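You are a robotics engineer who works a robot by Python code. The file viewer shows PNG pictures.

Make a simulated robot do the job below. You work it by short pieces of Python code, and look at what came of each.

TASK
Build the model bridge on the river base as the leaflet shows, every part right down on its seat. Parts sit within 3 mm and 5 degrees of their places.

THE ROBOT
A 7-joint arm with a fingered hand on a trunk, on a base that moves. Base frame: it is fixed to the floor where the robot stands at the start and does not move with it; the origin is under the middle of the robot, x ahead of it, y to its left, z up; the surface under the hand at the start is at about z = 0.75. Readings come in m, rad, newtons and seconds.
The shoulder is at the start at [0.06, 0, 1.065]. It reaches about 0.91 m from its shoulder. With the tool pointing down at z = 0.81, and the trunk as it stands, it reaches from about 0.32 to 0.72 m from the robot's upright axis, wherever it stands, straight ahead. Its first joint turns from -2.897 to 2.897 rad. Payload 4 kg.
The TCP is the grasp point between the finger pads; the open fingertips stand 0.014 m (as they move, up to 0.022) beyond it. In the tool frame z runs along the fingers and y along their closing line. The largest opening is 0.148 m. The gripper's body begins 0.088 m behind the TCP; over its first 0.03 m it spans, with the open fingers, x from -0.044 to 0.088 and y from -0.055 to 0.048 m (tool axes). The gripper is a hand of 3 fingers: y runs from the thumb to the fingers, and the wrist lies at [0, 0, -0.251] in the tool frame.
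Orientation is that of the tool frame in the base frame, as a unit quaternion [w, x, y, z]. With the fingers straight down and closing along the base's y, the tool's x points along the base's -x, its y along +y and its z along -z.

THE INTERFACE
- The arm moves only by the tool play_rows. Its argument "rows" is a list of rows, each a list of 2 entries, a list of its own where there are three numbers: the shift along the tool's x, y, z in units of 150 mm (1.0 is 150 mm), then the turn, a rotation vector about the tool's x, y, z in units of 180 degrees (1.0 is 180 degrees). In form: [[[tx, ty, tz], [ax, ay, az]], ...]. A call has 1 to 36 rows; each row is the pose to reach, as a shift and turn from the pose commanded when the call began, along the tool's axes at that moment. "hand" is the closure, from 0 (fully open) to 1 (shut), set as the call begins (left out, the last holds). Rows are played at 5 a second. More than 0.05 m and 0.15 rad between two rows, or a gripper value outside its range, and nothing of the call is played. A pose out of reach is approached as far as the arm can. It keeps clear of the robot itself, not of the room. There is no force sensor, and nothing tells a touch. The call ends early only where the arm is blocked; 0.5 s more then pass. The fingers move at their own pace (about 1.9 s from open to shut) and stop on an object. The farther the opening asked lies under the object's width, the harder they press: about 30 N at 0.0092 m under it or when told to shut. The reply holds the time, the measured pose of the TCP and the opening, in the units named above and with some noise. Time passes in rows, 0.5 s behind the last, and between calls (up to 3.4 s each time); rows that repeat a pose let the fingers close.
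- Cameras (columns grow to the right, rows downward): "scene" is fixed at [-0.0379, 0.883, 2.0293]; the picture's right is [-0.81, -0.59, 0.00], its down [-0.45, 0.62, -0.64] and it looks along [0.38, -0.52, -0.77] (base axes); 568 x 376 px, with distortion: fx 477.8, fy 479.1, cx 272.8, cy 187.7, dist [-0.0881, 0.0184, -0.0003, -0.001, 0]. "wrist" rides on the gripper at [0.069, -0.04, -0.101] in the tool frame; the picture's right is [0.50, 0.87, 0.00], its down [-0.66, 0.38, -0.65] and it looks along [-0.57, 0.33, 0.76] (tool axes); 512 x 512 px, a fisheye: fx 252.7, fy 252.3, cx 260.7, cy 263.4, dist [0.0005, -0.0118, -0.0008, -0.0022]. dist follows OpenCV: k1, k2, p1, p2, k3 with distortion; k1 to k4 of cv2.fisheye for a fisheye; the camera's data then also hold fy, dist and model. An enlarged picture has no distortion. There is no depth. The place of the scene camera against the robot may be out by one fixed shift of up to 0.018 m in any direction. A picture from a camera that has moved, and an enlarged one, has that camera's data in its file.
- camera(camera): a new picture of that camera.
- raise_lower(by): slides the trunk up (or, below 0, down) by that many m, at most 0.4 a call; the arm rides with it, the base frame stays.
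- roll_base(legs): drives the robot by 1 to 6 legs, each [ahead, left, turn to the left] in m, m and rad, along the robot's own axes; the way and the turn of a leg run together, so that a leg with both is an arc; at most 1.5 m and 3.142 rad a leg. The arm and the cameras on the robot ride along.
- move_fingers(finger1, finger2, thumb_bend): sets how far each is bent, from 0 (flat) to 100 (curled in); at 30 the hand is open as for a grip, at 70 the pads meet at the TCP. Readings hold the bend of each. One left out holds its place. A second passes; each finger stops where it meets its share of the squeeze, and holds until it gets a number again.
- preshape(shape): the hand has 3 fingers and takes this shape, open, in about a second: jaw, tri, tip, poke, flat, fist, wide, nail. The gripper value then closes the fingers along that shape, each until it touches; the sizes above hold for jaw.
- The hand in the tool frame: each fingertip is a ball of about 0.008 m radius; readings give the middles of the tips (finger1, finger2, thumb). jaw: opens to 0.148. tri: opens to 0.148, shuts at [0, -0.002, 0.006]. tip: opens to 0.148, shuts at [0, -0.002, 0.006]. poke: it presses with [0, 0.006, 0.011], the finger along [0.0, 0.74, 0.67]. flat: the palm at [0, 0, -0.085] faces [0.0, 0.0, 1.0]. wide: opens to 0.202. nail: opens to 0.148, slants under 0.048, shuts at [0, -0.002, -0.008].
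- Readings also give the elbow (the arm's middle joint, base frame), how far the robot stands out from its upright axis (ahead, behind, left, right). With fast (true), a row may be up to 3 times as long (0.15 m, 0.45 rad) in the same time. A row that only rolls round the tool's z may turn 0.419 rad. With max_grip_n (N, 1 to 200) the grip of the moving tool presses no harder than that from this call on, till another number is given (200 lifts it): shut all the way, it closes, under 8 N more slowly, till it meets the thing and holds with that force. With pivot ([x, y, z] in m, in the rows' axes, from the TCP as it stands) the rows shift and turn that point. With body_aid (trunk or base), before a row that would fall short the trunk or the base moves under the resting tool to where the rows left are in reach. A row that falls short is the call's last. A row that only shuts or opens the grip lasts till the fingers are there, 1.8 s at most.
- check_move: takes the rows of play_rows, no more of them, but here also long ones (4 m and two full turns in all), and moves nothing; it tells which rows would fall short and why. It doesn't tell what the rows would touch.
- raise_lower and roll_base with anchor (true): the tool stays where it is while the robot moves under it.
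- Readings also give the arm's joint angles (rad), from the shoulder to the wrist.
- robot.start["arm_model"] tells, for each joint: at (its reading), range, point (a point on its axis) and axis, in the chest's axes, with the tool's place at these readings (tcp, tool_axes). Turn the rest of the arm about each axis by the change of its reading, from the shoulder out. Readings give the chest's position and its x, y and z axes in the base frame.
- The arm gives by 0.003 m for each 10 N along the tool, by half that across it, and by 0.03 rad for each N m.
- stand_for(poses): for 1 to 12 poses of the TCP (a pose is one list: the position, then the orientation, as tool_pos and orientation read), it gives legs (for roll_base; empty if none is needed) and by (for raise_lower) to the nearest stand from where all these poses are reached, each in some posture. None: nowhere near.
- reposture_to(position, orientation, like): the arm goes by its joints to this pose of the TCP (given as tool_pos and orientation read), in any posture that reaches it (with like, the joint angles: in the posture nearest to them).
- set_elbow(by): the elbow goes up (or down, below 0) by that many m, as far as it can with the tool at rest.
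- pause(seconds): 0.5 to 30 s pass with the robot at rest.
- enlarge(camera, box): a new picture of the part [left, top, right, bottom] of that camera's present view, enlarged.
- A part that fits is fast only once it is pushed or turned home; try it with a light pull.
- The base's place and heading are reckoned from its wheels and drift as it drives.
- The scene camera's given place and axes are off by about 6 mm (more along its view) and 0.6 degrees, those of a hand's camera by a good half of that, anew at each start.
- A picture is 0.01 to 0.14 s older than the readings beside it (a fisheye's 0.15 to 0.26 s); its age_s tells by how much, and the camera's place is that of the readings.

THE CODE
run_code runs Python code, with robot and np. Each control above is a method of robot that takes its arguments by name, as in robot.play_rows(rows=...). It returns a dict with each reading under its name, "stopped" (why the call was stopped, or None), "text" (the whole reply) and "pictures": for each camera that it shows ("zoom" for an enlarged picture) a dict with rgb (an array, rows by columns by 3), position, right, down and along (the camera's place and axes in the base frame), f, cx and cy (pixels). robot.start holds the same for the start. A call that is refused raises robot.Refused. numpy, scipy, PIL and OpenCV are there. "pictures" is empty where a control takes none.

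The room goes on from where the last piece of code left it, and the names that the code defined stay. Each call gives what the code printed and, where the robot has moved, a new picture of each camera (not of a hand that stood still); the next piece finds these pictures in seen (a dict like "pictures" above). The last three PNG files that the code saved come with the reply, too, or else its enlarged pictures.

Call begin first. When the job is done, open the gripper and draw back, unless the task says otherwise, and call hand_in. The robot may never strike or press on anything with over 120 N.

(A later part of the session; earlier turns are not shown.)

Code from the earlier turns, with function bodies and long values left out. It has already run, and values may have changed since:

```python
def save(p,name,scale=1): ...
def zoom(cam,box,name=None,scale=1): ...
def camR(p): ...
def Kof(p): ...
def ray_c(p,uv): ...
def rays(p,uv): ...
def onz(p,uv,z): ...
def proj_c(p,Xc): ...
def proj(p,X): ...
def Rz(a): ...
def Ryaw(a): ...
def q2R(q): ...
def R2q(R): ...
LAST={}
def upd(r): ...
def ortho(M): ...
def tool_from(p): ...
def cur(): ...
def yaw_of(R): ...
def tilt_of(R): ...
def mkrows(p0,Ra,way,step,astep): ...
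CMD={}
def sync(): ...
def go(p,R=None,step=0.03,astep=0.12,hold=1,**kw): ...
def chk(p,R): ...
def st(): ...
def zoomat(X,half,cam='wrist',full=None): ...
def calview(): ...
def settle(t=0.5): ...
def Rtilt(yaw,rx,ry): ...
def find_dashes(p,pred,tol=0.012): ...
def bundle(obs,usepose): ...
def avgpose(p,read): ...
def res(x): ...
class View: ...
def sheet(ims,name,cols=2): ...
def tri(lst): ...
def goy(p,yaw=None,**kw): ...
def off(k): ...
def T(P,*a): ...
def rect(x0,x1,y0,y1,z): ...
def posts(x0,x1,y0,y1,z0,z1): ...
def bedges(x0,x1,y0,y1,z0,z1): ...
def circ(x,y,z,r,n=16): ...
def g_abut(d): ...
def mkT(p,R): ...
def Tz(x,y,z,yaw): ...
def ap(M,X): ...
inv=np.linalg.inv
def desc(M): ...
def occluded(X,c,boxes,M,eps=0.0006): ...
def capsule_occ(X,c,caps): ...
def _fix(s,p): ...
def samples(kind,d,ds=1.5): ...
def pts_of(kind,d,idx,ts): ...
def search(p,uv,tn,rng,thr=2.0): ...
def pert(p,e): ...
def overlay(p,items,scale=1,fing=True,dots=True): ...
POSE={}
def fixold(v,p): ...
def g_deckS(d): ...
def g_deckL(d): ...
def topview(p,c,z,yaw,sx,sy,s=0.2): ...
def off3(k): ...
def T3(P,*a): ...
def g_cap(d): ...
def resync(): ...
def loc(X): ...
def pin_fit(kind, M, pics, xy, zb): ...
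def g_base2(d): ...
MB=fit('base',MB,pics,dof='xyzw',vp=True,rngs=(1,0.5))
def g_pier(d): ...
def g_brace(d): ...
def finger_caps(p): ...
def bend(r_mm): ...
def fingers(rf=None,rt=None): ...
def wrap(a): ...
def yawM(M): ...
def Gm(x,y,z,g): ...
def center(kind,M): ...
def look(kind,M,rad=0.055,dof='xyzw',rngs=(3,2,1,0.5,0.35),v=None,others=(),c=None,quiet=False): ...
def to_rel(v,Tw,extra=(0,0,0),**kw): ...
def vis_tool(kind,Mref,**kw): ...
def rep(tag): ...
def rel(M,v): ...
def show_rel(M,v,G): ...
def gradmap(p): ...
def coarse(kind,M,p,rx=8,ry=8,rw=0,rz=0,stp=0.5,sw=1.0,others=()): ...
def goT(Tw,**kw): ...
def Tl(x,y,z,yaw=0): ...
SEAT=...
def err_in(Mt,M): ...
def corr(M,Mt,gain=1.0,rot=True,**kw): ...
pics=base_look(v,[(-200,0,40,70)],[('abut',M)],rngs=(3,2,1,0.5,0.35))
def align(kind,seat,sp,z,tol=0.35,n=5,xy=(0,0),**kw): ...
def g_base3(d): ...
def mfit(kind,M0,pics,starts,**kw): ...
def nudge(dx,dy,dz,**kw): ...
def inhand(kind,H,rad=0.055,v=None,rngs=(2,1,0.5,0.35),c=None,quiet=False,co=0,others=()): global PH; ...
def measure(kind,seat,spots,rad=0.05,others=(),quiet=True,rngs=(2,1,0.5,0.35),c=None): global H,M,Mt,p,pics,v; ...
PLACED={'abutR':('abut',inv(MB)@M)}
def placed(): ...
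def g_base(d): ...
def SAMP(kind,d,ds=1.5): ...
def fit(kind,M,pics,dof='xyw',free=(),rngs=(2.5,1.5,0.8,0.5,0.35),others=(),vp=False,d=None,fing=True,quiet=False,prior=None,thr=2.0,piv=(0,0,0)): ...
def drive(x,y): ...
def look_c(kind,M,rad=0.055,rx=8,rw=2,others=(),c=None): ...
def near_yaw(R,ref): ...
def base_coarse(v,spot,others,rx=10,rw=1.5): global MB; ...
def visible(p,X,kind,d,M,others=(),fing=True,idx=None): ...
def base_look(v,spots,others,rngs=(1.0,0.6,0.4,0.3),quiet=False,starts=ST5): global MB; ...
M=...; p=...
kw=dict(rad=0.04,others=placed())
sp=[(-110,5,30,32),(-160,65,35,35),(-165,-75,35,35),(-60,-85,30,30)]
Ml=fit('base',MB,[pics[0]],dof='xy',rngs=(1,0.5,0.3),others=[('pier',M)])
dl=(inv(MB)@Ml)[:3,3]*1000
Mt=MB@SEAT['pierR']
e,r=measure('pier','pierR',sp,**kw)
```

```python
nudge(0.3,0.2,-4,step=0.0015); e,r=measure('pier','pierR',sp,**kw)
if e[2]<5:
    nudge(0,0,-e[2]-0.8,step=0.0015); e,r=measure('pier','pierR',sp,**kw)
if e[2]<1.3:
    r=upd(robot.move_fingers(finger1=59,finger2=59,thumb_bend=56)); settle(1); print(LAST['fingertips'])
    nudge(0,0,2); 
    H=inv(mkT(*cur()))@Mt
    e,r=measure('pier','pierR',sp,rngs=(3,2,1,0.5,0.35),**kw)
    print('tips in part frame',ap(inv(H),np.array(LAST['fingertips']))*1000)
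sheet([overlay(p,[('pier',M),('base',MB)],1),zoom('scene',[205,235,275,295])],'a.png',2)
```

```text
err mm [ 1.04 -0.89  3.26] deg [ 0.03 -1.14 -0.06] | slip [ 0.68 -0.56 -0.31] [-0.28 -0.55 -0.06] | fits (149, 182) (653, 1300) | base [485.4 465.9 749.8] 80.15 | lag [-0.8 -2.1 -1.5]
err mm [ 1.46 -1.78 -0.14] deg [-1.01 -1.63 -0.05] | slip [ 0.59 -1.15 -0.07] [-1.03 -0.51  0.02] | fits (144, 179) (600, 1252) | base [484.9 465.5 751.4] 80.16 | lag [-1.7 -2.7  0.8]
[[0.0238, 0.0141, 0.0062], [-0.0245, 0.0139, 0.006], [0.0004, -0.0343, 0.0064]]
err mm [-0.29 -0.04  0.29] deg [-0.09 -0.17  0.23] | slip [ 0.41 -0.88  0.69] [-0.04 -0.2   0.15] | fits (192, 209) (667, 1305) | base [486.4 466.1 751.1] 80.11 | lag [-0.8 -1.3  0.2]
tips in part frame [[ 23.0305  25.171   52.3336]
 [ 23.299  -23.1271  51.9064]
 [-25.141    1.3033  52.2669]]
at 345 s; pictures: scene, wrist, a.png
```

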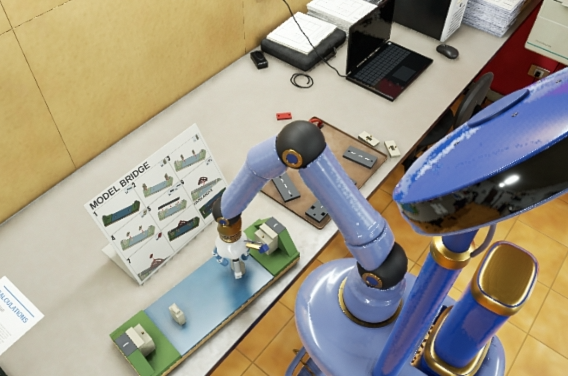

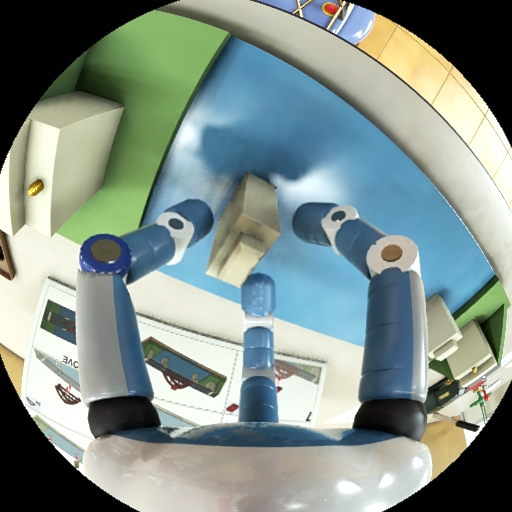

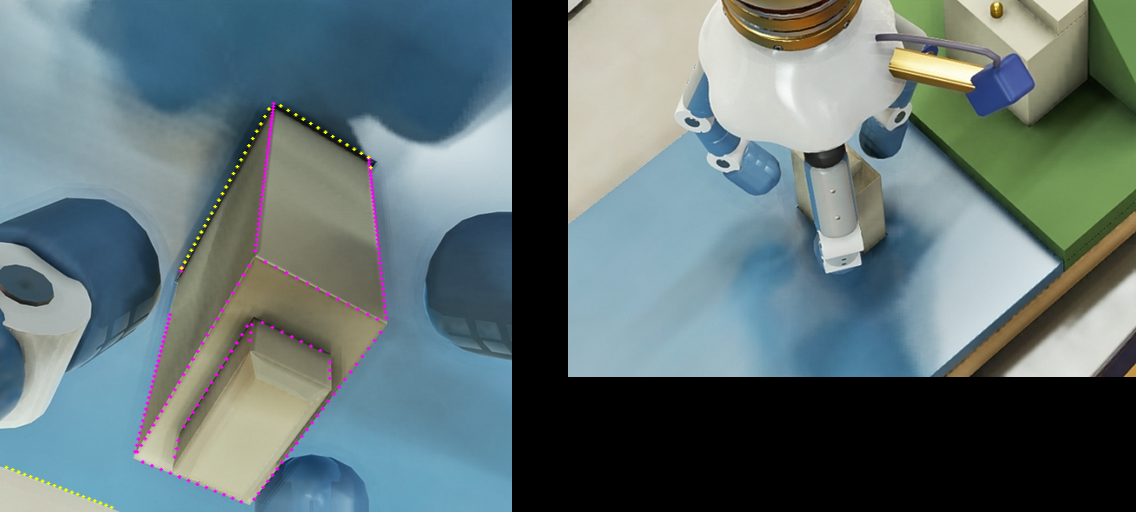

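```python
PLACED['pierR']=('pier',inv(MB)@M)
nudge(0,0,25,step=0.008); nudge(0,0,115,step=0.025)
goy((0.46,0.25,0.97),-60)
drive(0.0,-0.08)
fingers(80,80)
goy((0.40,-0.36,0.93),-100); goy((0.40,-0.37,0.91),-100)
M1,v,p1=look_c('cap',POSE['cap1'],0.06,10); M2,v,p2=look_c('cap',POSE['cap2'],0.06,10); POSE['cap1'],POSE['cap2']=M1,M2
q=v.zoom((0.385,-0.375,0.76),rad=0.11)
sheet([topview(q,(0.385,-0.375),0.7625,0,110,80,0.2)],'a.png',1)
sheet([overlay(p1,[('cap',M1)]),overlay(p2,[('cap',M2)])],'b.png',2); q0=q
```

```text
robot [-0.0027, -0.0793, -0.012] tool [ 0.4296 -0.117   0.9698] -60.104021028953106
tips mm [[41.0, 24.2, 8.3], [-42.3, 23.3, 8.0], [0.0, -55.8, 7.0]] [48.0, 48.0, 45.0]
cap (424.8 -372.4 751.3) yaw 78.34 lean(0.00 0.00) | pts 268/276 inl 256 med 0.042 sd [0.03 0.03 0.12 0.04] {}
cap (331.0 -379.6 752.1) yaw 47.05 lean(0.00 0.00) | pts 195/243 inl 189 med 0.020 sd [0.03 0.03 0.1  0.04] {}
at 359 s; pictures: scene, wrist, a.png, b.png
```

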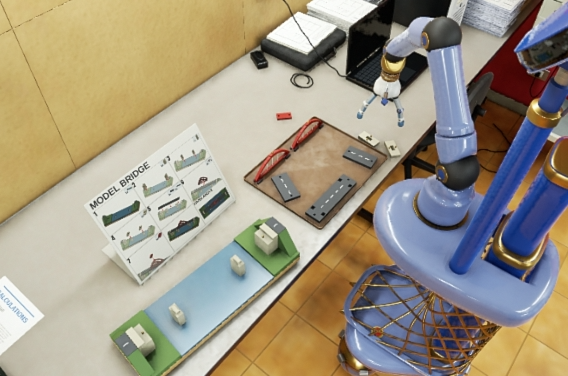

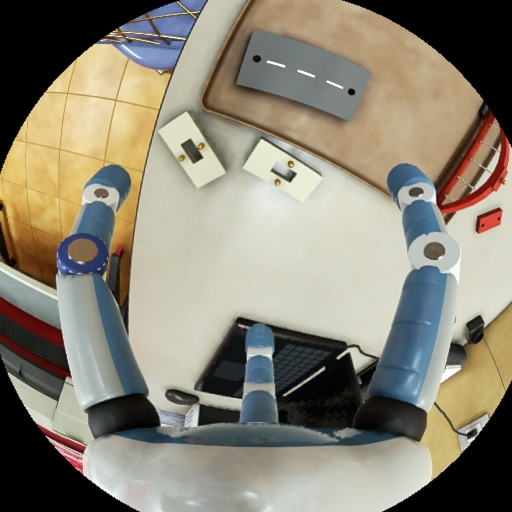

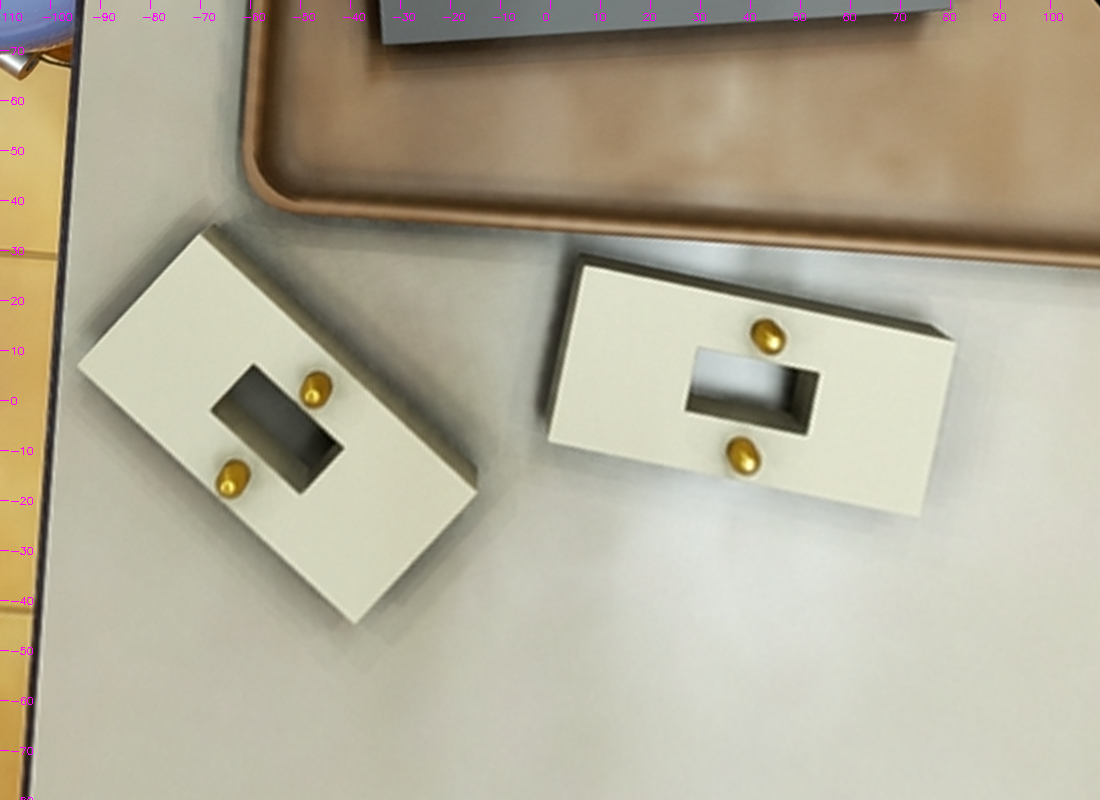

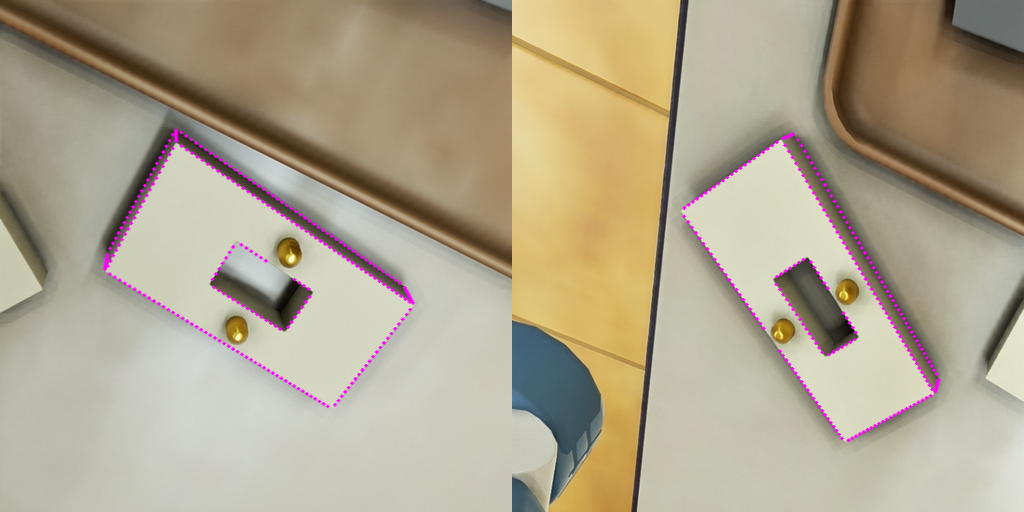

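```python
def hand(h,n=None,**kw):
    r=go(CMD['p'],CMD['R'],hand=float(h),**kw); settle(1.0)
    tp=np.array(LAST['fingertips'])*1000; print('tips',tp.round(1).tolist(),'w',LAST['width']); return r
def h_of(r): return (82.2-r)/73.4
upd(robot.preshape(shape='jaw')); hand(h_of(43),max_grip_n=10)
G=Gm(-8.6,0,17,90); Tw=POSE['cap2']@G
goy(Tw[:3,3]+[0,0,0.08],near_yaw(Tw[:3,:3],-200)); goy(CMD['p']+[0,0,-0.02],step=0.01)
M,v,p=look('cap',POSE['cap2'],0.055); show_rel(M,v,G); st()
to_rel(v,M@G,(0,0,0.02),step=0.008)
M,v,p=look('cap',M,0.055); show_rel(M,v,G); print(LAST['fingertips'])
sheet([overlay(p,[('cap',M)],2)],'a.png',1)
```

```text
tips [[36.9, 20.8, 5.9], [-36.3, 21.0, 5.7], [-0.8, -43.0, 5.8]] w 0.0702
cap (331.4 -380.1 751.6) yaw 47.10 lean(0.00 0.00) | pts 243/281 inl 219 med 0.027 sd [0.03 0.02 0.08 0.04] {}
tool in part frame [-8.76  1.22 77.18] want [-8.6  0.  17. ] rot err [ 0.09  0.06 -0.11]
tool [ 0.3244 -0.3861  0.8293] yaw 137.03 tilt 0.10 err mm [-0.73 -0.18  0.26] rot [ 0.07  0.08 -0.02] read [0.3247, -0.3853, 0.8283] q [0.36, 0.716, -0.59, 2.042, 0.709, 0.597, 0.867] w 0.0702 [51.0, 51.0, 51.0]
step mm [  1.01  -0.72 -40.18] dyaw 0.11
cap (331.3 -380.3 750.2) yaw 47.07 lean(0.00 0.00) | pts 243/272 inl 211 med 0.024 sd [0.03 0.02 0.07 0.04] {}
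tool in part frame [-7.01  1.12 37.41] want [-8.6  0.  17. ] rot err [ 0.08  0.08 -0.06]
[[0.0369, 0.0208, 0.0059], [-0.0363, 0.021, 0.0057], [-0.0008, -0.043, 0.0058]]
at 370 s; pictures: scene, wrist, a.png
```

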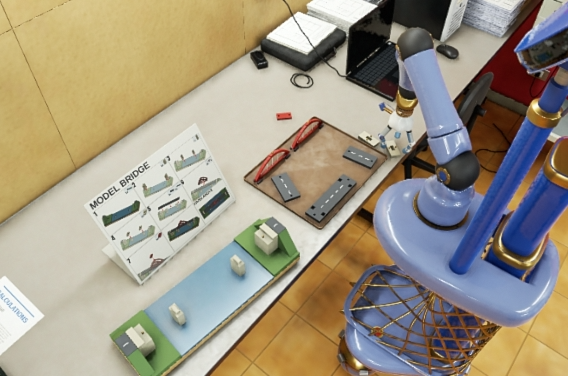

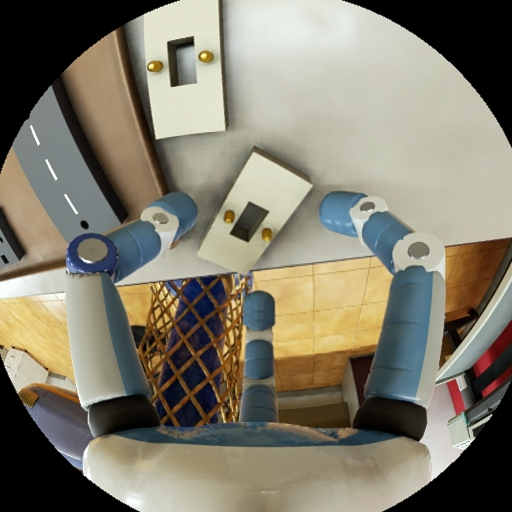

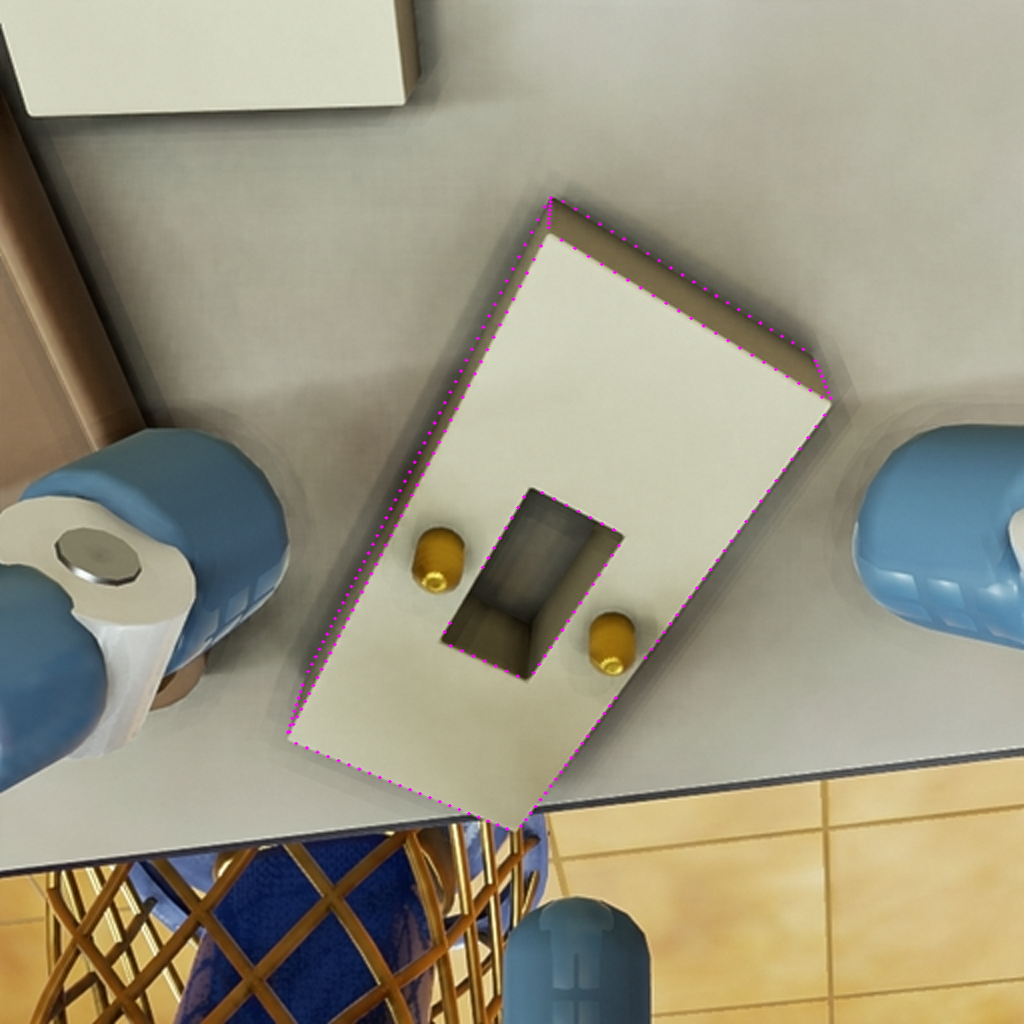

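```python
to_rel(v,M@G,(0,0,0.004),step=0.005)
M,v,p=look('cap',M,0.055); show_rel(M,v,G)
to_rel(v,M@G,step=0.002)
M,v,p=look('cap',M,0.055); show_rel(M,v,G)
hand(1.0,max_grip_n=10); settle(0.5); print(LAST['fingertips'])
H=inv(mkT(v.p,v.R))@M
H,M,v,p=inhand('cap',H,rad=0.055,co=5,rngs=(2,1,0.5,0.35)); show_rel(M,v,G)
sheet([overlay(p,[('cap',M)],2)],'a.png',1)
```

```text
step mm [ -0.26  -1.93 -16.41] dyaw 0.06
cap (330.7 -380.3 750.4) yaw 47.08 lean(0.00 0.00) | pts 254/270 inl 201 med 0.046 sd [0.04 0.02 0.07 0.04] {}
tool in part frame [-11.15  -1.74  21.77] want [-8.6  0.  17. ] rot err [ 0.12  0.08 -0.09]
step mm [ 0.46  3.05 -4.77] dyaw 0.09
cap (331.5 -380.3 749.9) yaw 47.11 lean(0.00 0.00) | pts 249/270 inl 218 med 0.043 sd [0.04 0.02 0.06 0.04] {}
tool in part frame [-8.15  0.26 17.22] want [-8.6  0.  17. ] rot err [ 0.13  0.07 -0.13]
tips [[17.2, 13.7, 3.2], [-16.7, 15.1, 4.0], [-0.3, -32.1, 5.9]] w 0.0428
[[0.0172, 0.0137, 0.0032], [-0.0173, 0.0133, 0.0022], [-0.0003, -0.0321, 0.0059]]
cap (330.0 -380.8 749.6) yaw 46.95 lean(5.69 3.87) | pts 193/208 inl 140 med 0.060 sd [0.06 0.04 0.11 0.16 0.15 0.04] {}
  moved in hand mm [-1.33  0.74 -0.26] deg [ 1.52  6.73 -0.25]
tool in part frame [-8.82 -0.06 16.57] want [-8.6  0.  17. ] rot err [-1.38 -6.66  0.12]
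at 377 s; pictures: scene, wrist, a.png
```

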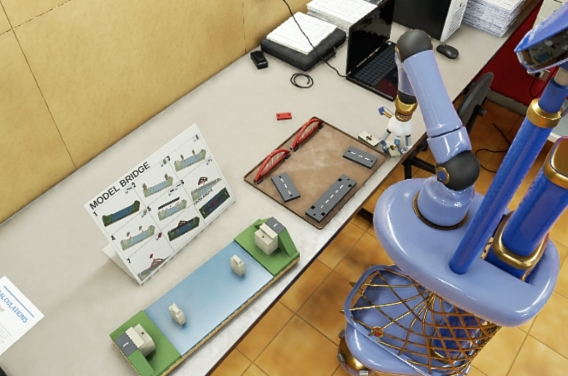

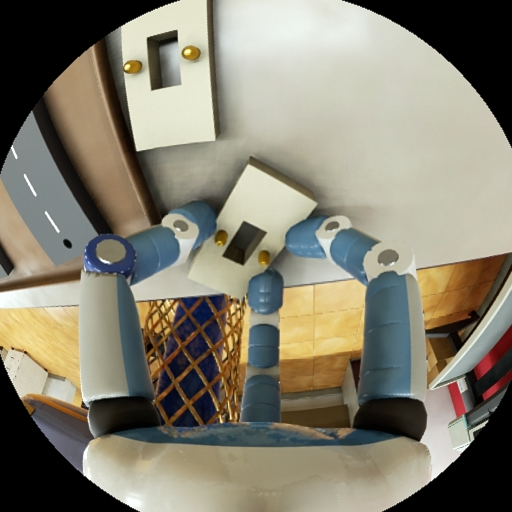

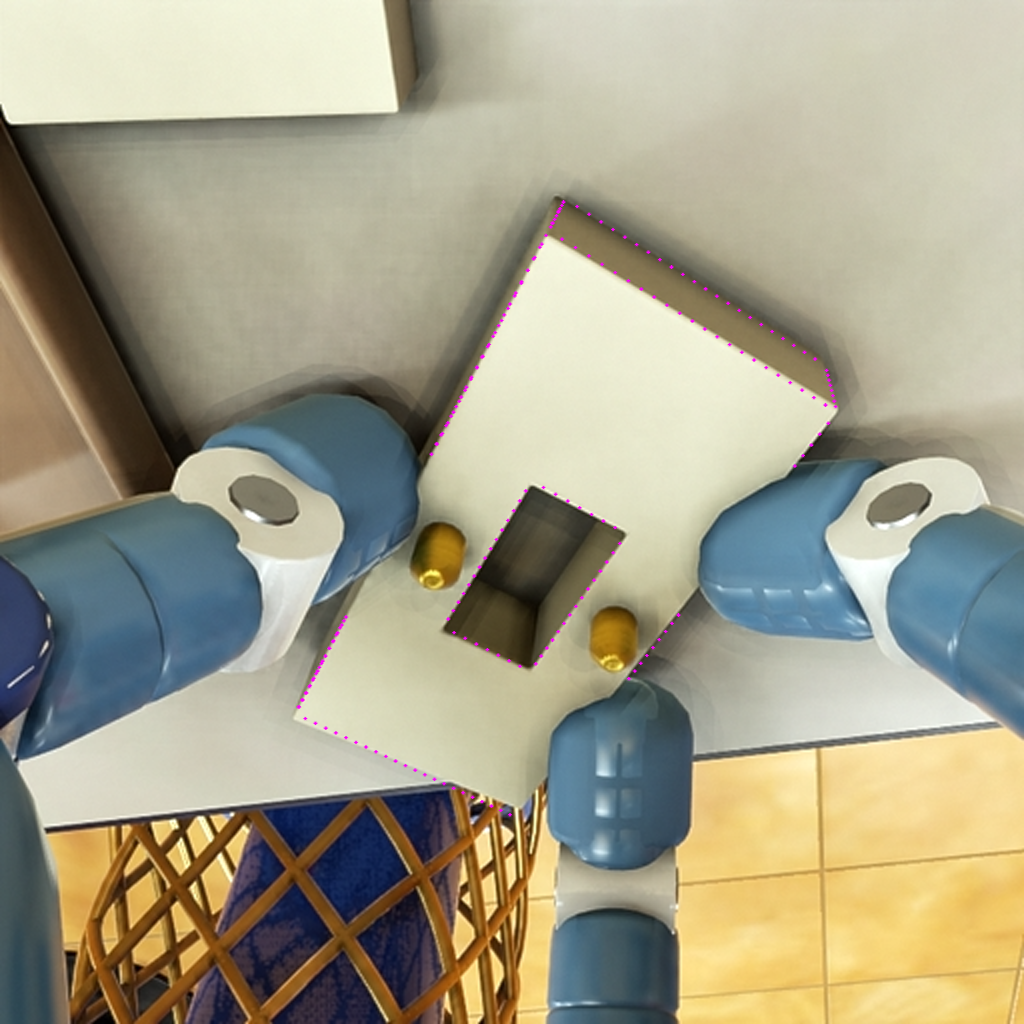

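```python
hand(h_of(42))
M,v,p=look('cap',POSE['cap2'],0.055); show_rel(M,v,G); POSE['cap2']=M
# where do the tips meet the table?
for dz in (-1.5,-1.0,-1.0):
    goy(CMD['p']+[0,0,dz/1000],step=0.001)
    M,v,p=look('cap',M,0.055,quiet=True); show_rel(M,v,G); print(np.array(LAST['fingertips'])*1000, (v.p-CMD['p'])*1000)
sheet([overlay(p,[('cap',M)],2)],'a.png',1)
```

```text
tips [[35.6, 20.3, 5.3], [-36.0, 20.7, 6.3], [-0.8, -41.6, 6.0]] w 0.0667
cap (332.5 -379.6 749.9) yaw 46.91 lean(0.00 0.00) | pts 252/270 inl 216 med 0.051 sd [0.04 0.02 0.07 0.04] {}
tool in part frame [-9.36  0.49 17.24] want [-8.6  0.  17. ] rot err [0.13 0.07 0.07]
tool in part frame [-9.35  0.46 16.03] want [-8.6  0.  17. ] rot err [0.1  0.09 0.09]
[[ 35.6  20.3   5.3]
 [-36.   20.7   6.3]
 [ -0.8 -41.6   6. ]] [ 0.3063 -0.3278 -0.1512]
tool in part frame [-9.33  0.42 15.81] want [-8.6  0.  17. ] rot err [0.11 0.09 0.07]
[[ 35.6  20.3   5.3]
 [-36.   20.7   6.3]
 [ -0.8 -41.6   6. ]] [ 0.3014 -0.3748  0.6031]
tool in part frame [-9.3   0.31 14.91] want [-8.6  0.  17. ] rot err [-0.04  0.09  0.08]
[[ 35.6  20.3   5.3]
 [-36.   20.7   6.3]
 [ -0.8 -41.6   6. ]] [-1.1984 -0.8417  1.1642]
at 384 s; pictures: scene, wrist, a.png
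```

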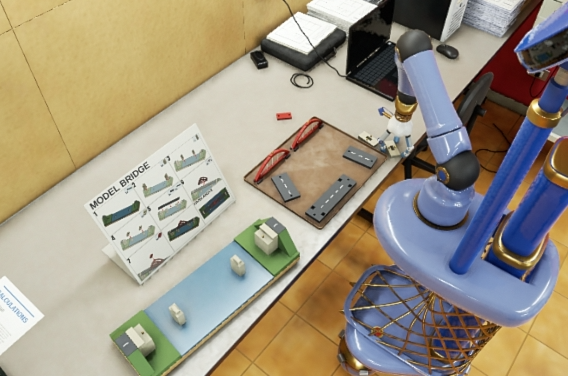

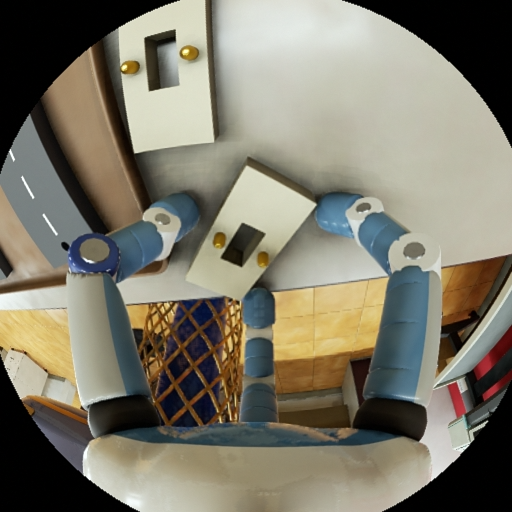

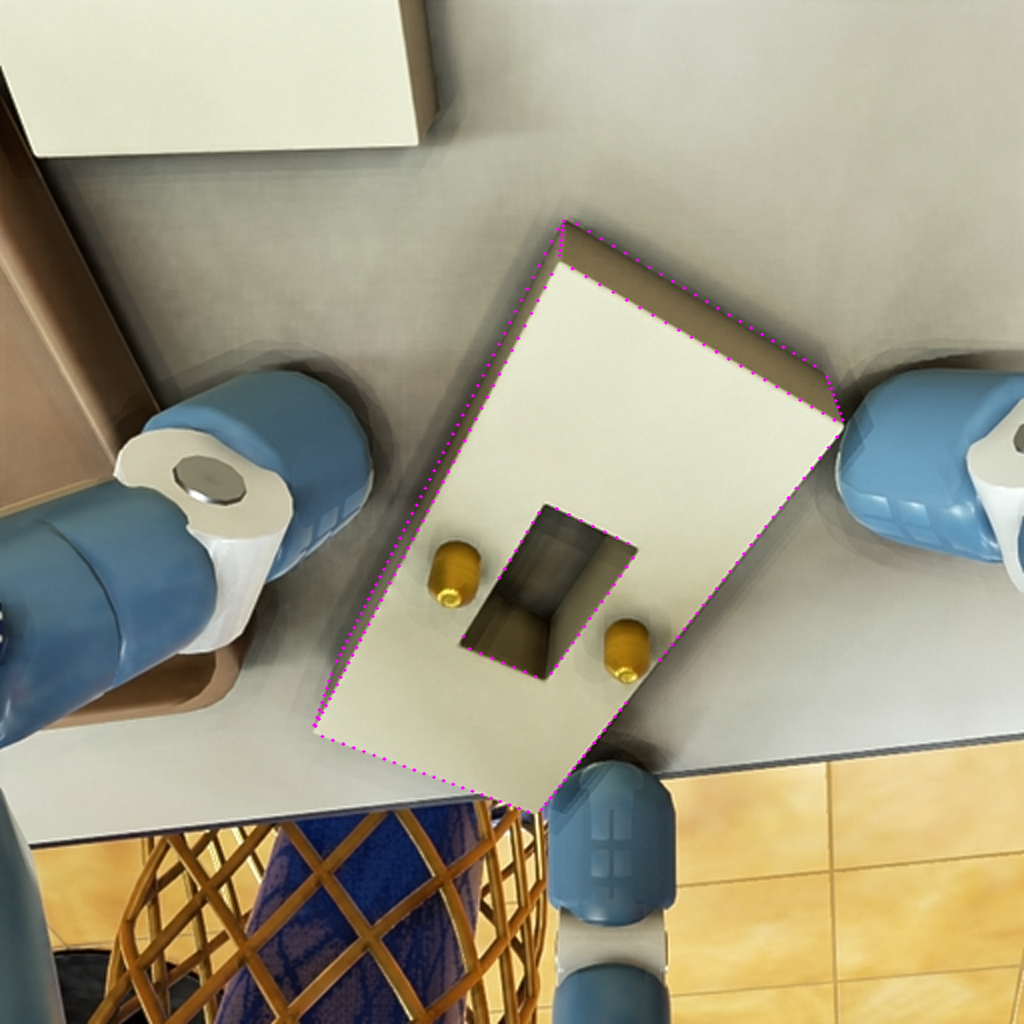

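```python
goy(CMD['p']+[0,0,0.006],step=0.003)
M,v,p=look('cap',M,0.055,quiet=True)
to_rel(v,M@Gm(-13.3,0,21,90),step=0.002)
fingers(28,44); settle(1); print(LAST['fingertips'])
M,v,p=look('cap',M,0.055,quiet=True); show_rel(M,v,G)
to_rel(v,M@Gm(-12.5,0,15.3,90),step=0.002,max_grip_n=8)
M,v,p=look('cap',M,0.055,quiet=True); show_rel(M,v,G)
r=upd(robot.move_fingers(thumb_bend=70)); settle(1.5); print(LAST['fingertips'],LAST['bend'])
H=inv(mkT(v.p,v.R))@M
H,M,v,p=inhand('cap',H,rad=0.055,co=5,rngs=(2,1,0.5,0.35)); show_rel(M,v,G)
sheet([overlay(p,[('cap',M)],2)],'a.png',1)
```

```text
step mm [-2.43 -3.22  0.91] dyaw -0.09
tips mm [[24.7, 14.3, 5.7], [-25.5, 15.1, 6.3], [0.1, -44.4, 5.8]] [59.0, 58.0, 50.0]
[[0.0247, 0.0143, 0.0057], [-0.0255, 0.0151, 0.0063], [0.0001, -0.0444, 0.0058]]
tool in part frame [-12.97  -1.17  21.77] want [-8.6  0.  17. ] rot err [0.05 0.11 0.1 ]
step mm [-0.53  1.15 -6.47] dyaw -0.10
tool in part frame [-12.8    1.61  14.81] want [-8.6  0.  17. ] rot err [0.11 0.12 0.07]
[[0.0247, 0.0143, 0.0057], [-0.0255, 0.0151, 0.0063], [0.0001, -0.0389, 0.0114]] [59.0, 59.0, 59.0]
cap (331.0 -379.4 749.4) yaw 47.52 lean(3.02 2.17) | pts 239/254 inl 176 med 0.073 sd [0.06 0.04 0.11 0.14 0.14 0.04] {}
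  moved in hand mm [-2.38  0.67 -4.36] deg [0.77 4.63 0.53]
tool in part frame [-11.92   1.3   18.25] want [-8.6  0.  17. ] rot err [-0.66 -4.5  -0.46]
at 394 s; pictures: scene, wrist, a.png
```

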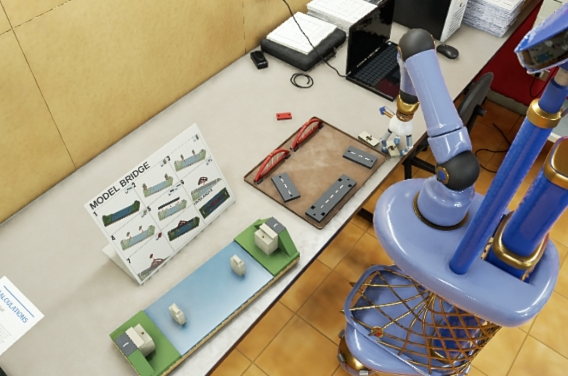

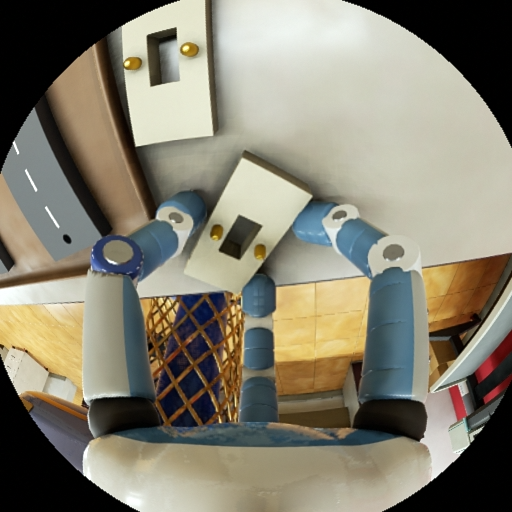

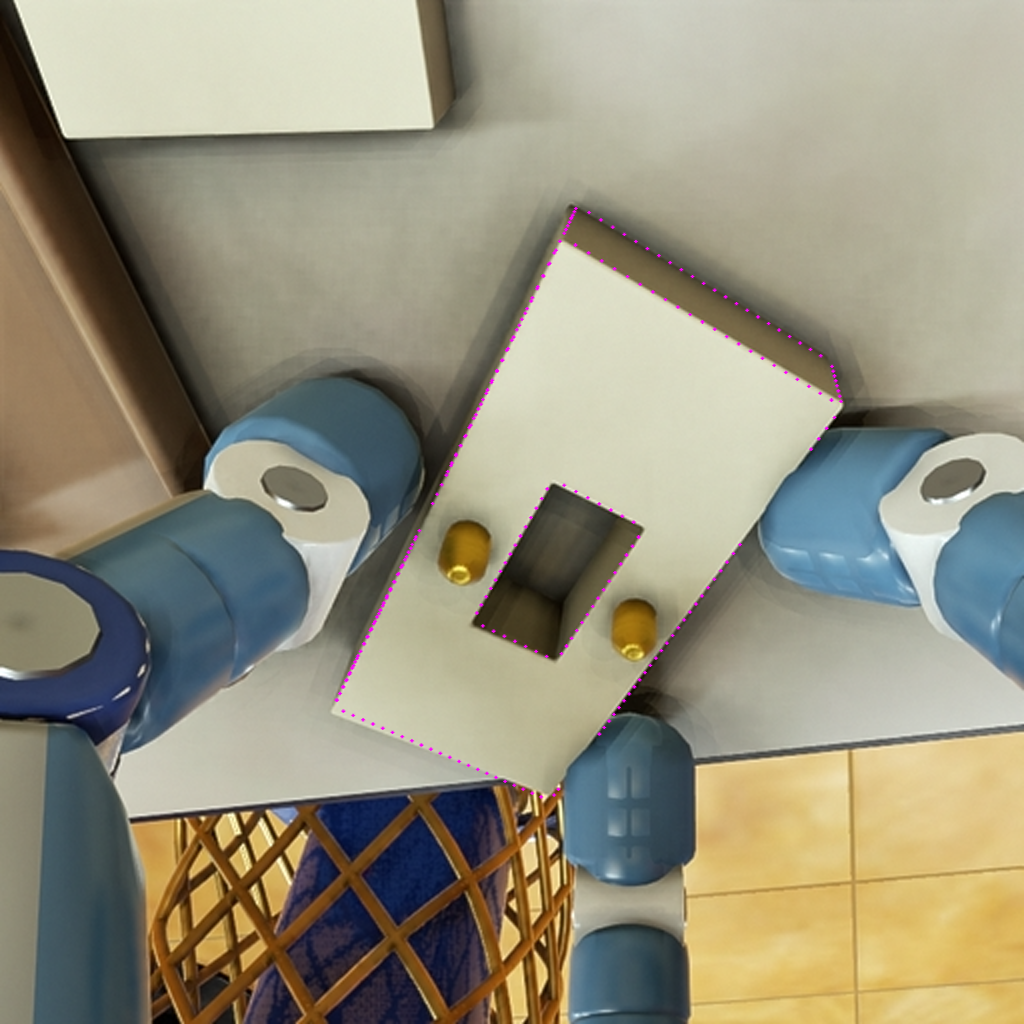

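```python
goy(CMD['p']+[0,0,0.006],step=0.003)
fingers(40,46); settle(1)
goy(CMD['p']+[0,0,0.035],step=0.01)
upd(robot.preshape(shape='jaw')); hand(h_of(41),max_grip_n=12)
M,v,p=look('cap',POSE['cap2'],0.055); POSE['cap2']=M
G=Gm(-8.8,0,15,90)
to_rel(v,M@G,(0,0,0.018),step=0.006)
M,v,p=look('cap',M,0.055,quiet=True); show_rel(M,v,G)
to_rel(v,M@G,(0,0,0.004),step=0.004)
M,v,p=look('cap',M,0.055,quiet=True); show_rel(M,v,G)
to_rel(v,M@G,step=0.002)
M,v,p=look('cap',M,0.055,quiet=True); show_rel(M,v,G)
hand(h_of(33)); hand(h_of(29.5))
H=inv(mkT(v.p,v.R))@M
H,M,v,p=inhand('cap',H,rad=0.055,rngs=(3,2,1,0.5,0.35)); show_rel(M,v,G)
sheet([overlay(p,[('cap',M)],2)],'a.png',1)
```

```text
tips mm [[34.5, 19.5, 5.7], [-34.8, 20.6, 6.4], [1.1, -47.3, 8.0]] [52.0, 52.0, 52.0]
tips [[35.3, 19.4, 5.6], [-36.6, 19.8, 6.1], [-0.5, -40.9, 6.1]] w 0.0657
cap (331.0 -381.3 751.2) yaw 46.41 lean(0.00 0.00) | pts 218/254 inl 198 med 0.023 sd [0.03 0.02 0.08 0.04] {}
step mm [  1.75   0.38 -22.54] dyaw -0.50
tool in part frame [-9.53 -0.21 33.33] want [-8.8  0.  15. ] rot err [ 0.22 -0.03  0.  ]
step mm [  0.35   0.67 -14.33] dyaw -0.00
tool in part frame [-7.95  0.4  19.67] want [-8.8  0.  15. ] rot err [ 0.17  0.01 -0.02]
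step mm [-0.3  -0.89 -4.67] dyaw 0.02
tool in part frame [-9.06  0.31 14.71] want [-8.8  0.  15. ] rot err [ 0.11  0.03 -0.02]
tips [[26.5, 15.8, 6.7], [-26.3, 15.2, 6.9], [-0.1, -32.6, 6.2]] w 0.048
tips [[17.2, 14.7, 2.8], [-16.4, 14.8, 3.1], [0.0, -32.0, 6.4]] w 0.044
cap (330.1 -381.0 750.7) yaw 46.30 lean(1.04 0.73) | pts 192/202 inl 154 med 0.027 sd [0.08 0.04 0.1  0.13 0.17 0.05] {}
  moved in hand mm [-0.71  0.26  0.15] deg [ 0.21  1.32 -0.24]
tool in part frame [-8.68  0.07 14.36] want [-8.8  0.  15. ] rot err [-0.1  -1.3   0.23]
at 413 s; pictures: scene, wrist, a.png
```

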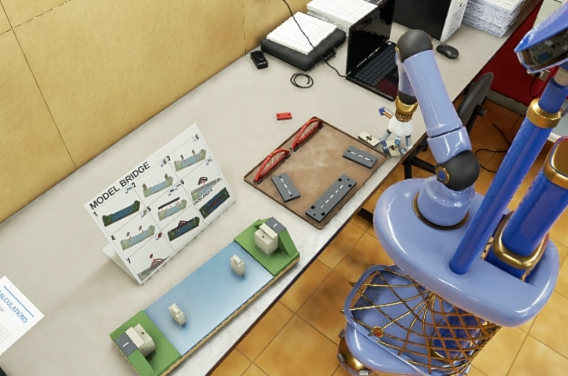

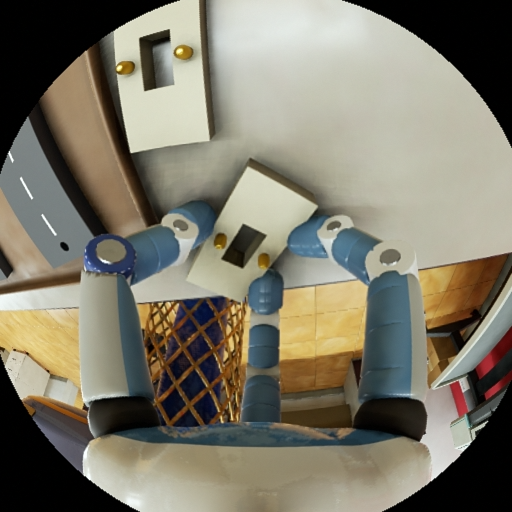

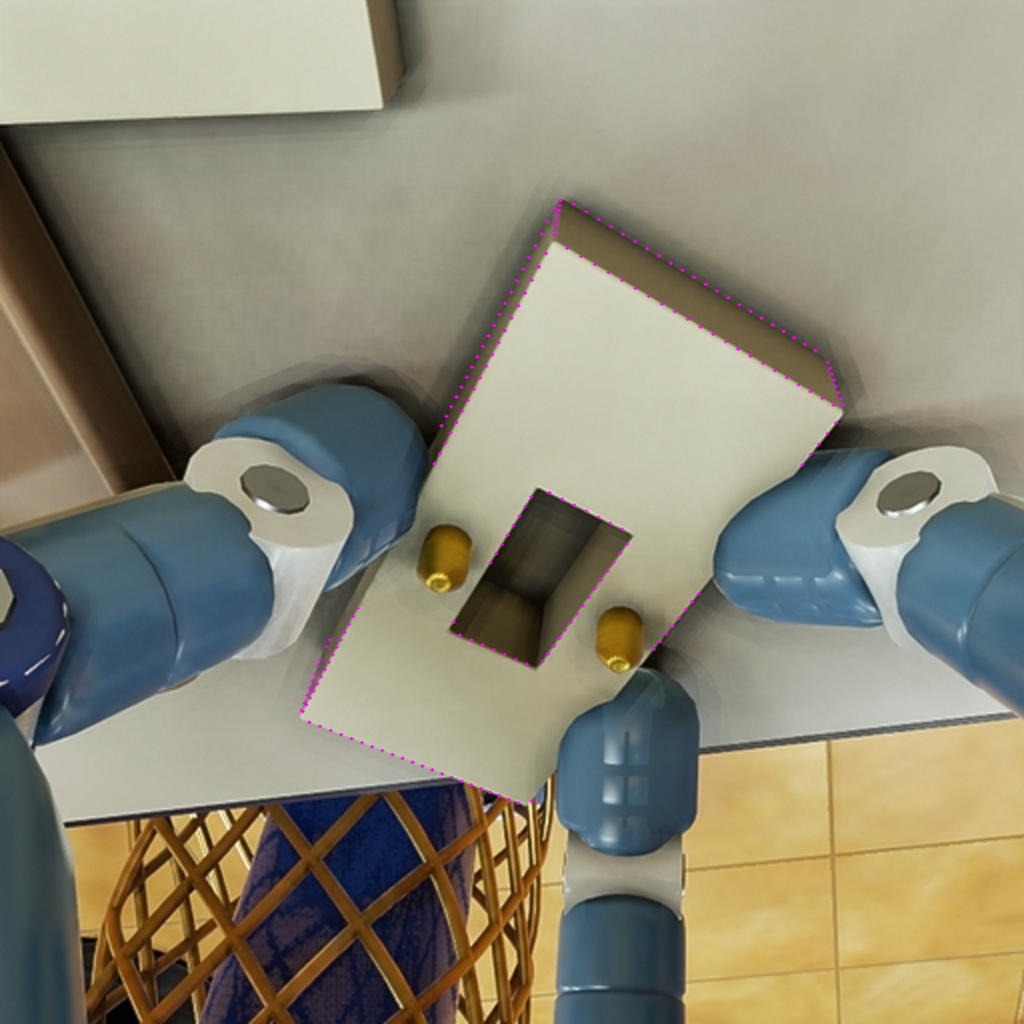

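```python
goy(CMD['p']+[0,0,0.015],step=0.004)
H,M,v,p=inhand('cap',H,rad=0.055,rngs=(3,2,1,0.5,0.35)); show_rel(M,v,G); print(LAST['fingertips'])
settle(2)
H,M,v,p=inhand('cap',H,rad=0.055); show_rel(M,v,G); print(LAST['fingertips'])
sheet([overlay(p,[('cap',M)],2)],'a.png',1)
zoom('scene',[370,120,420,165],'b.png')
```

```text
cap (327.3 -382.6 764.7) yaw 46.03 lean(1.55 -0.28) | pts 195/196 inl 192 med 0.021 sd [0.05 0.03 0.08 0.11 0.11 0.04] {}
  moved in hand mm [-0.58  0.22 -0.36] deg [ 0.99 -0.44 -0.25]
tool in part frame [-7.99  0.07 14.79] want [-8.8  0.  15. ] rot err [-1.09 -0.85  0.49]
[[0.0182, 0.0142, 0.0045], [-0.0181, 0.0163, 0.0039], [0.0, -0.0309, 0.0063]]
cap (327.0 -382.7 764.4) yaw 46.01 lean(1.49 0.36) | pts 199/200 inl 192 med 0.021 sd [0.05 0.03 0.08 0.11 0.11 0.04] {}
  moved in hand mm [-0.31  0.02 -0.3 ] deg [-0.49  0.42 -0.03]
tool in part frame [-7.79 -0.08 15.02] want [-8.8  0.  15. ] rot err [-0.61 -1.28  0.51]
[[0.0199, 0.0159, 0.0035], [-0.0188, 0.0157, 0.0036], [0.0, -0.0317, 0.0061]]
at 418 s; pictures: scene, wrist, a.png, b.png
```

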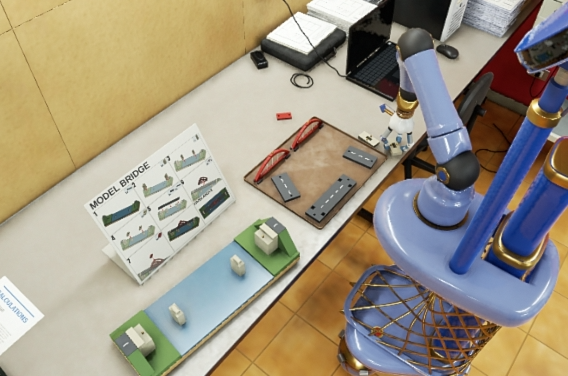

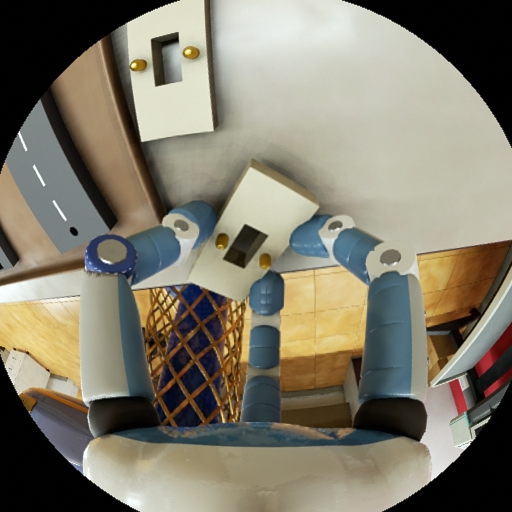

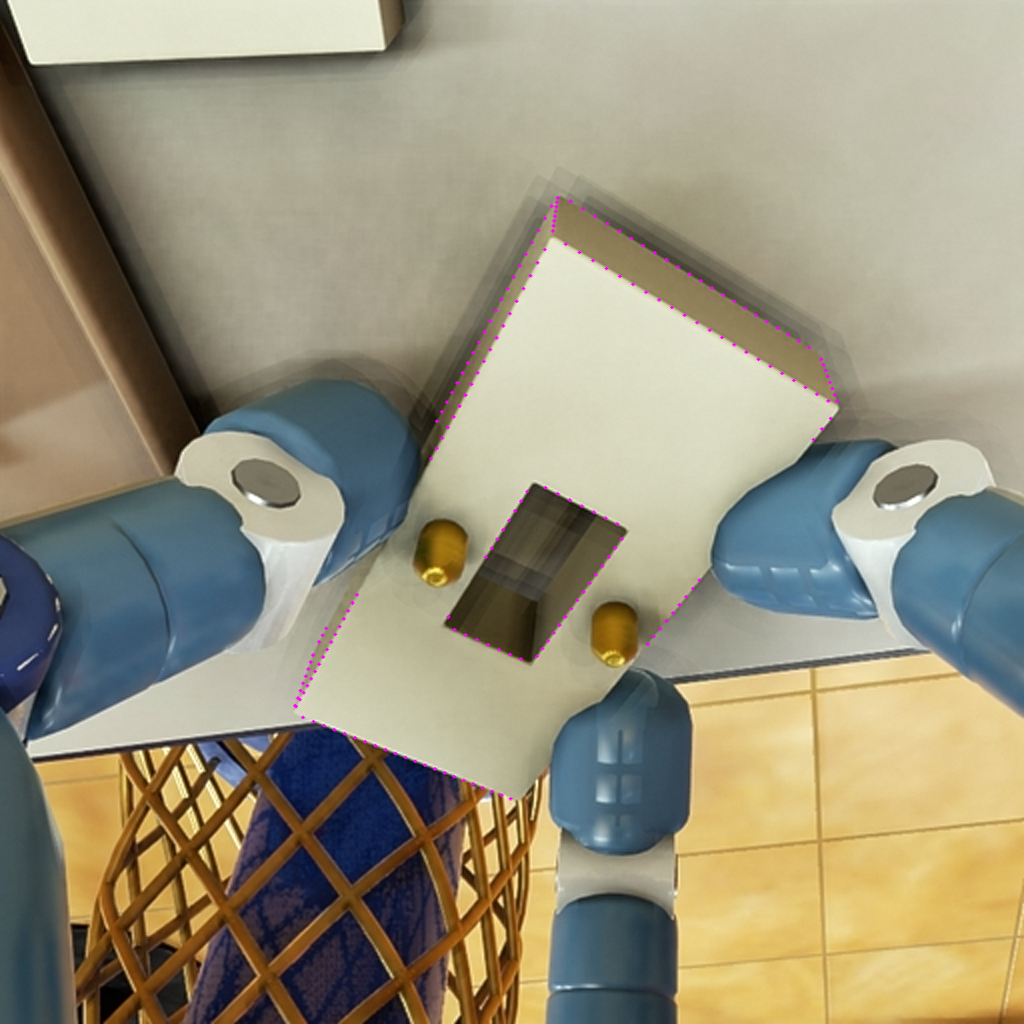

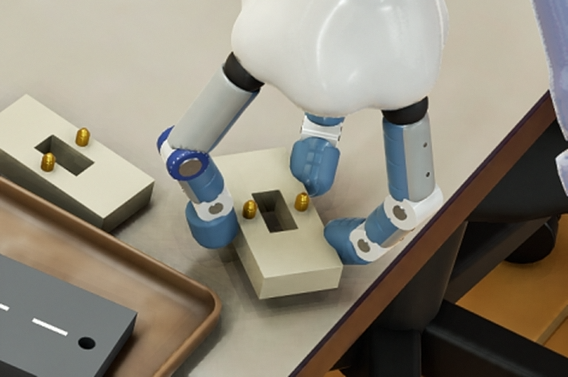

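```python
for i in range(4):
    settle(2)
    H,M,v,p=inhand('cap',H,rad=0.055,quiet=True); show_rel(M,v,G); print((np.array(LAST['fingertips'])*1000).round(1).tolist())
```

```text
tool in part frame [-7.11  0.12 15.68] want [-8.8  0.  15. ] rot err [-0.62 -0.61  0.13]
[[22.2, 16.2, 4.7], [-21.8, 16.1, 4.8], [0.4, -31.0, 7.1]]
tool in part frame [-6.96  0.08 16.11] want [-8.8  0.  15. ] rot err [-1.29  1.06  0.3 ]
[[22.8, 15.7, 6.2], [-22.0, 14.6, 5.5], [0.0, -30.6, 5.8]]
tool in part frame [-6.97  0.19 16.59] want [-8.8  0.  15. ] rot err [-1.27  1.17  0.08]
[[23.3, 16.0, 4.8], [-23.4, 14.9, 6.2], [-0.2, -31.1, 6.4]]
tool in part frame [-7.02 -0.08 16.53] want [-8.8  0.  15. ] rot err [-0.34  1.36  0.22]
[[22.8, 15.6, 6.1], [-22.1, 16.0, 4.9], [-0.6, -30.7, 7.2]]
at 428 s; pictures: scene, wrist, 1070_zoom.png, 1074_zoom.png, 1078_zoom.png
```

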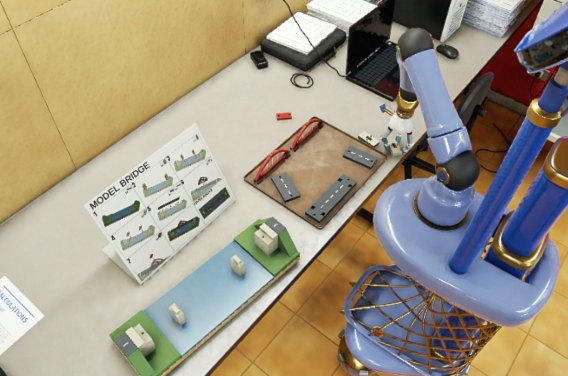

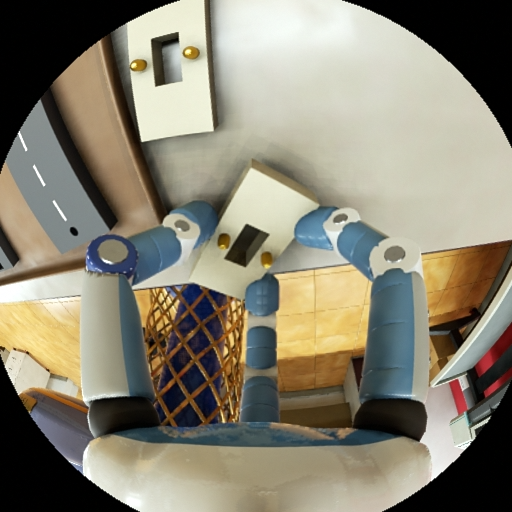

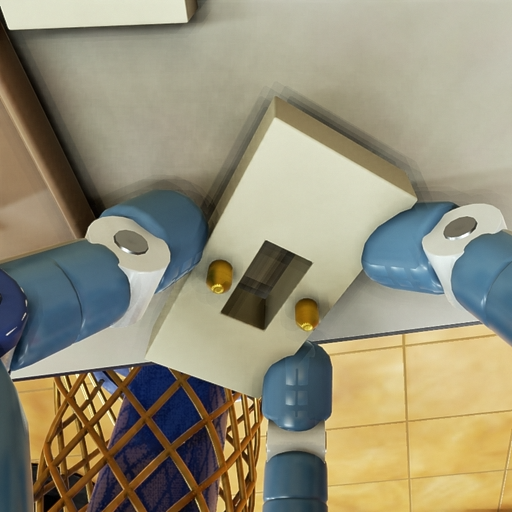

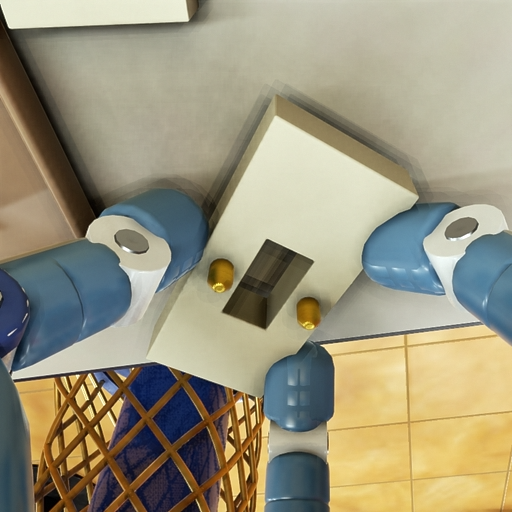

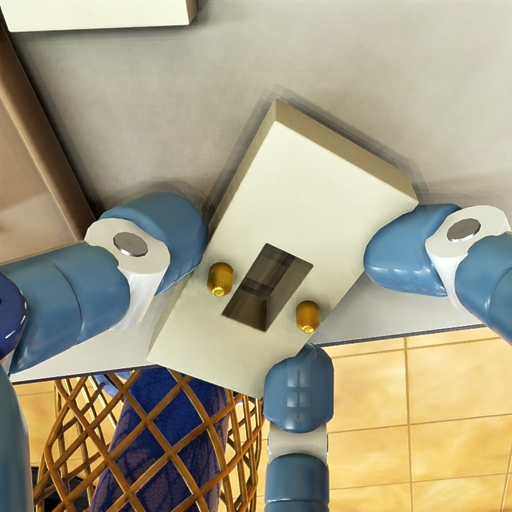

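```python
goy(CMD['p']+[0.015,-0.05,0.0],step=0.008)
for i in range(4):
    settle(4)
    H,M,v,p=inhand('cap',H,rad=0.055,quiet=True); show_rel(M,v,G); print((ap(inv(H),np.array(LAST['fingertips']))*1000).round(1).tolist())
save(p,'a.png')
```

```text
tool in part frame [-6.9  -0.2  16.89] want [-8.8  0.  15. ] rot err [-0.81  1.62  0.78]
[[-22.1, -23.3, 12.8], [-22.4, 23.7, 10.5], [23.4, 0.3, 9.8]]
tool in part frame [-6.91 -0.09 16.84] want [-8.8  0.  15. ] rot err [-0.53  1.22  0.36]
[[-22.3, -23.0, 12.6], [-23.2, 22.4, 11.4], [24.0, -0.1, 9.9]]
tool in part frame [-6.94  0.12 16.96] want [-8.8  0.  15. ] rot err [-1.34  1.44  0.1 ]
[[-23.1, -22.8, 11.8], [-23.1, 22.6, 11.2], [23.4, -0.8, 9.4]]
tool in part frame [-6.96  0.12 16.94] want [-8.8  0.  15. ] rot err [-1.36  1.43  0.11]
[[-23.2, -22.8, 11.8], [-23.1, 22.6, 11.2], [23.4, -0.8, 9.4]]
at 448 s; pictures: scene, wrist, a.png
```

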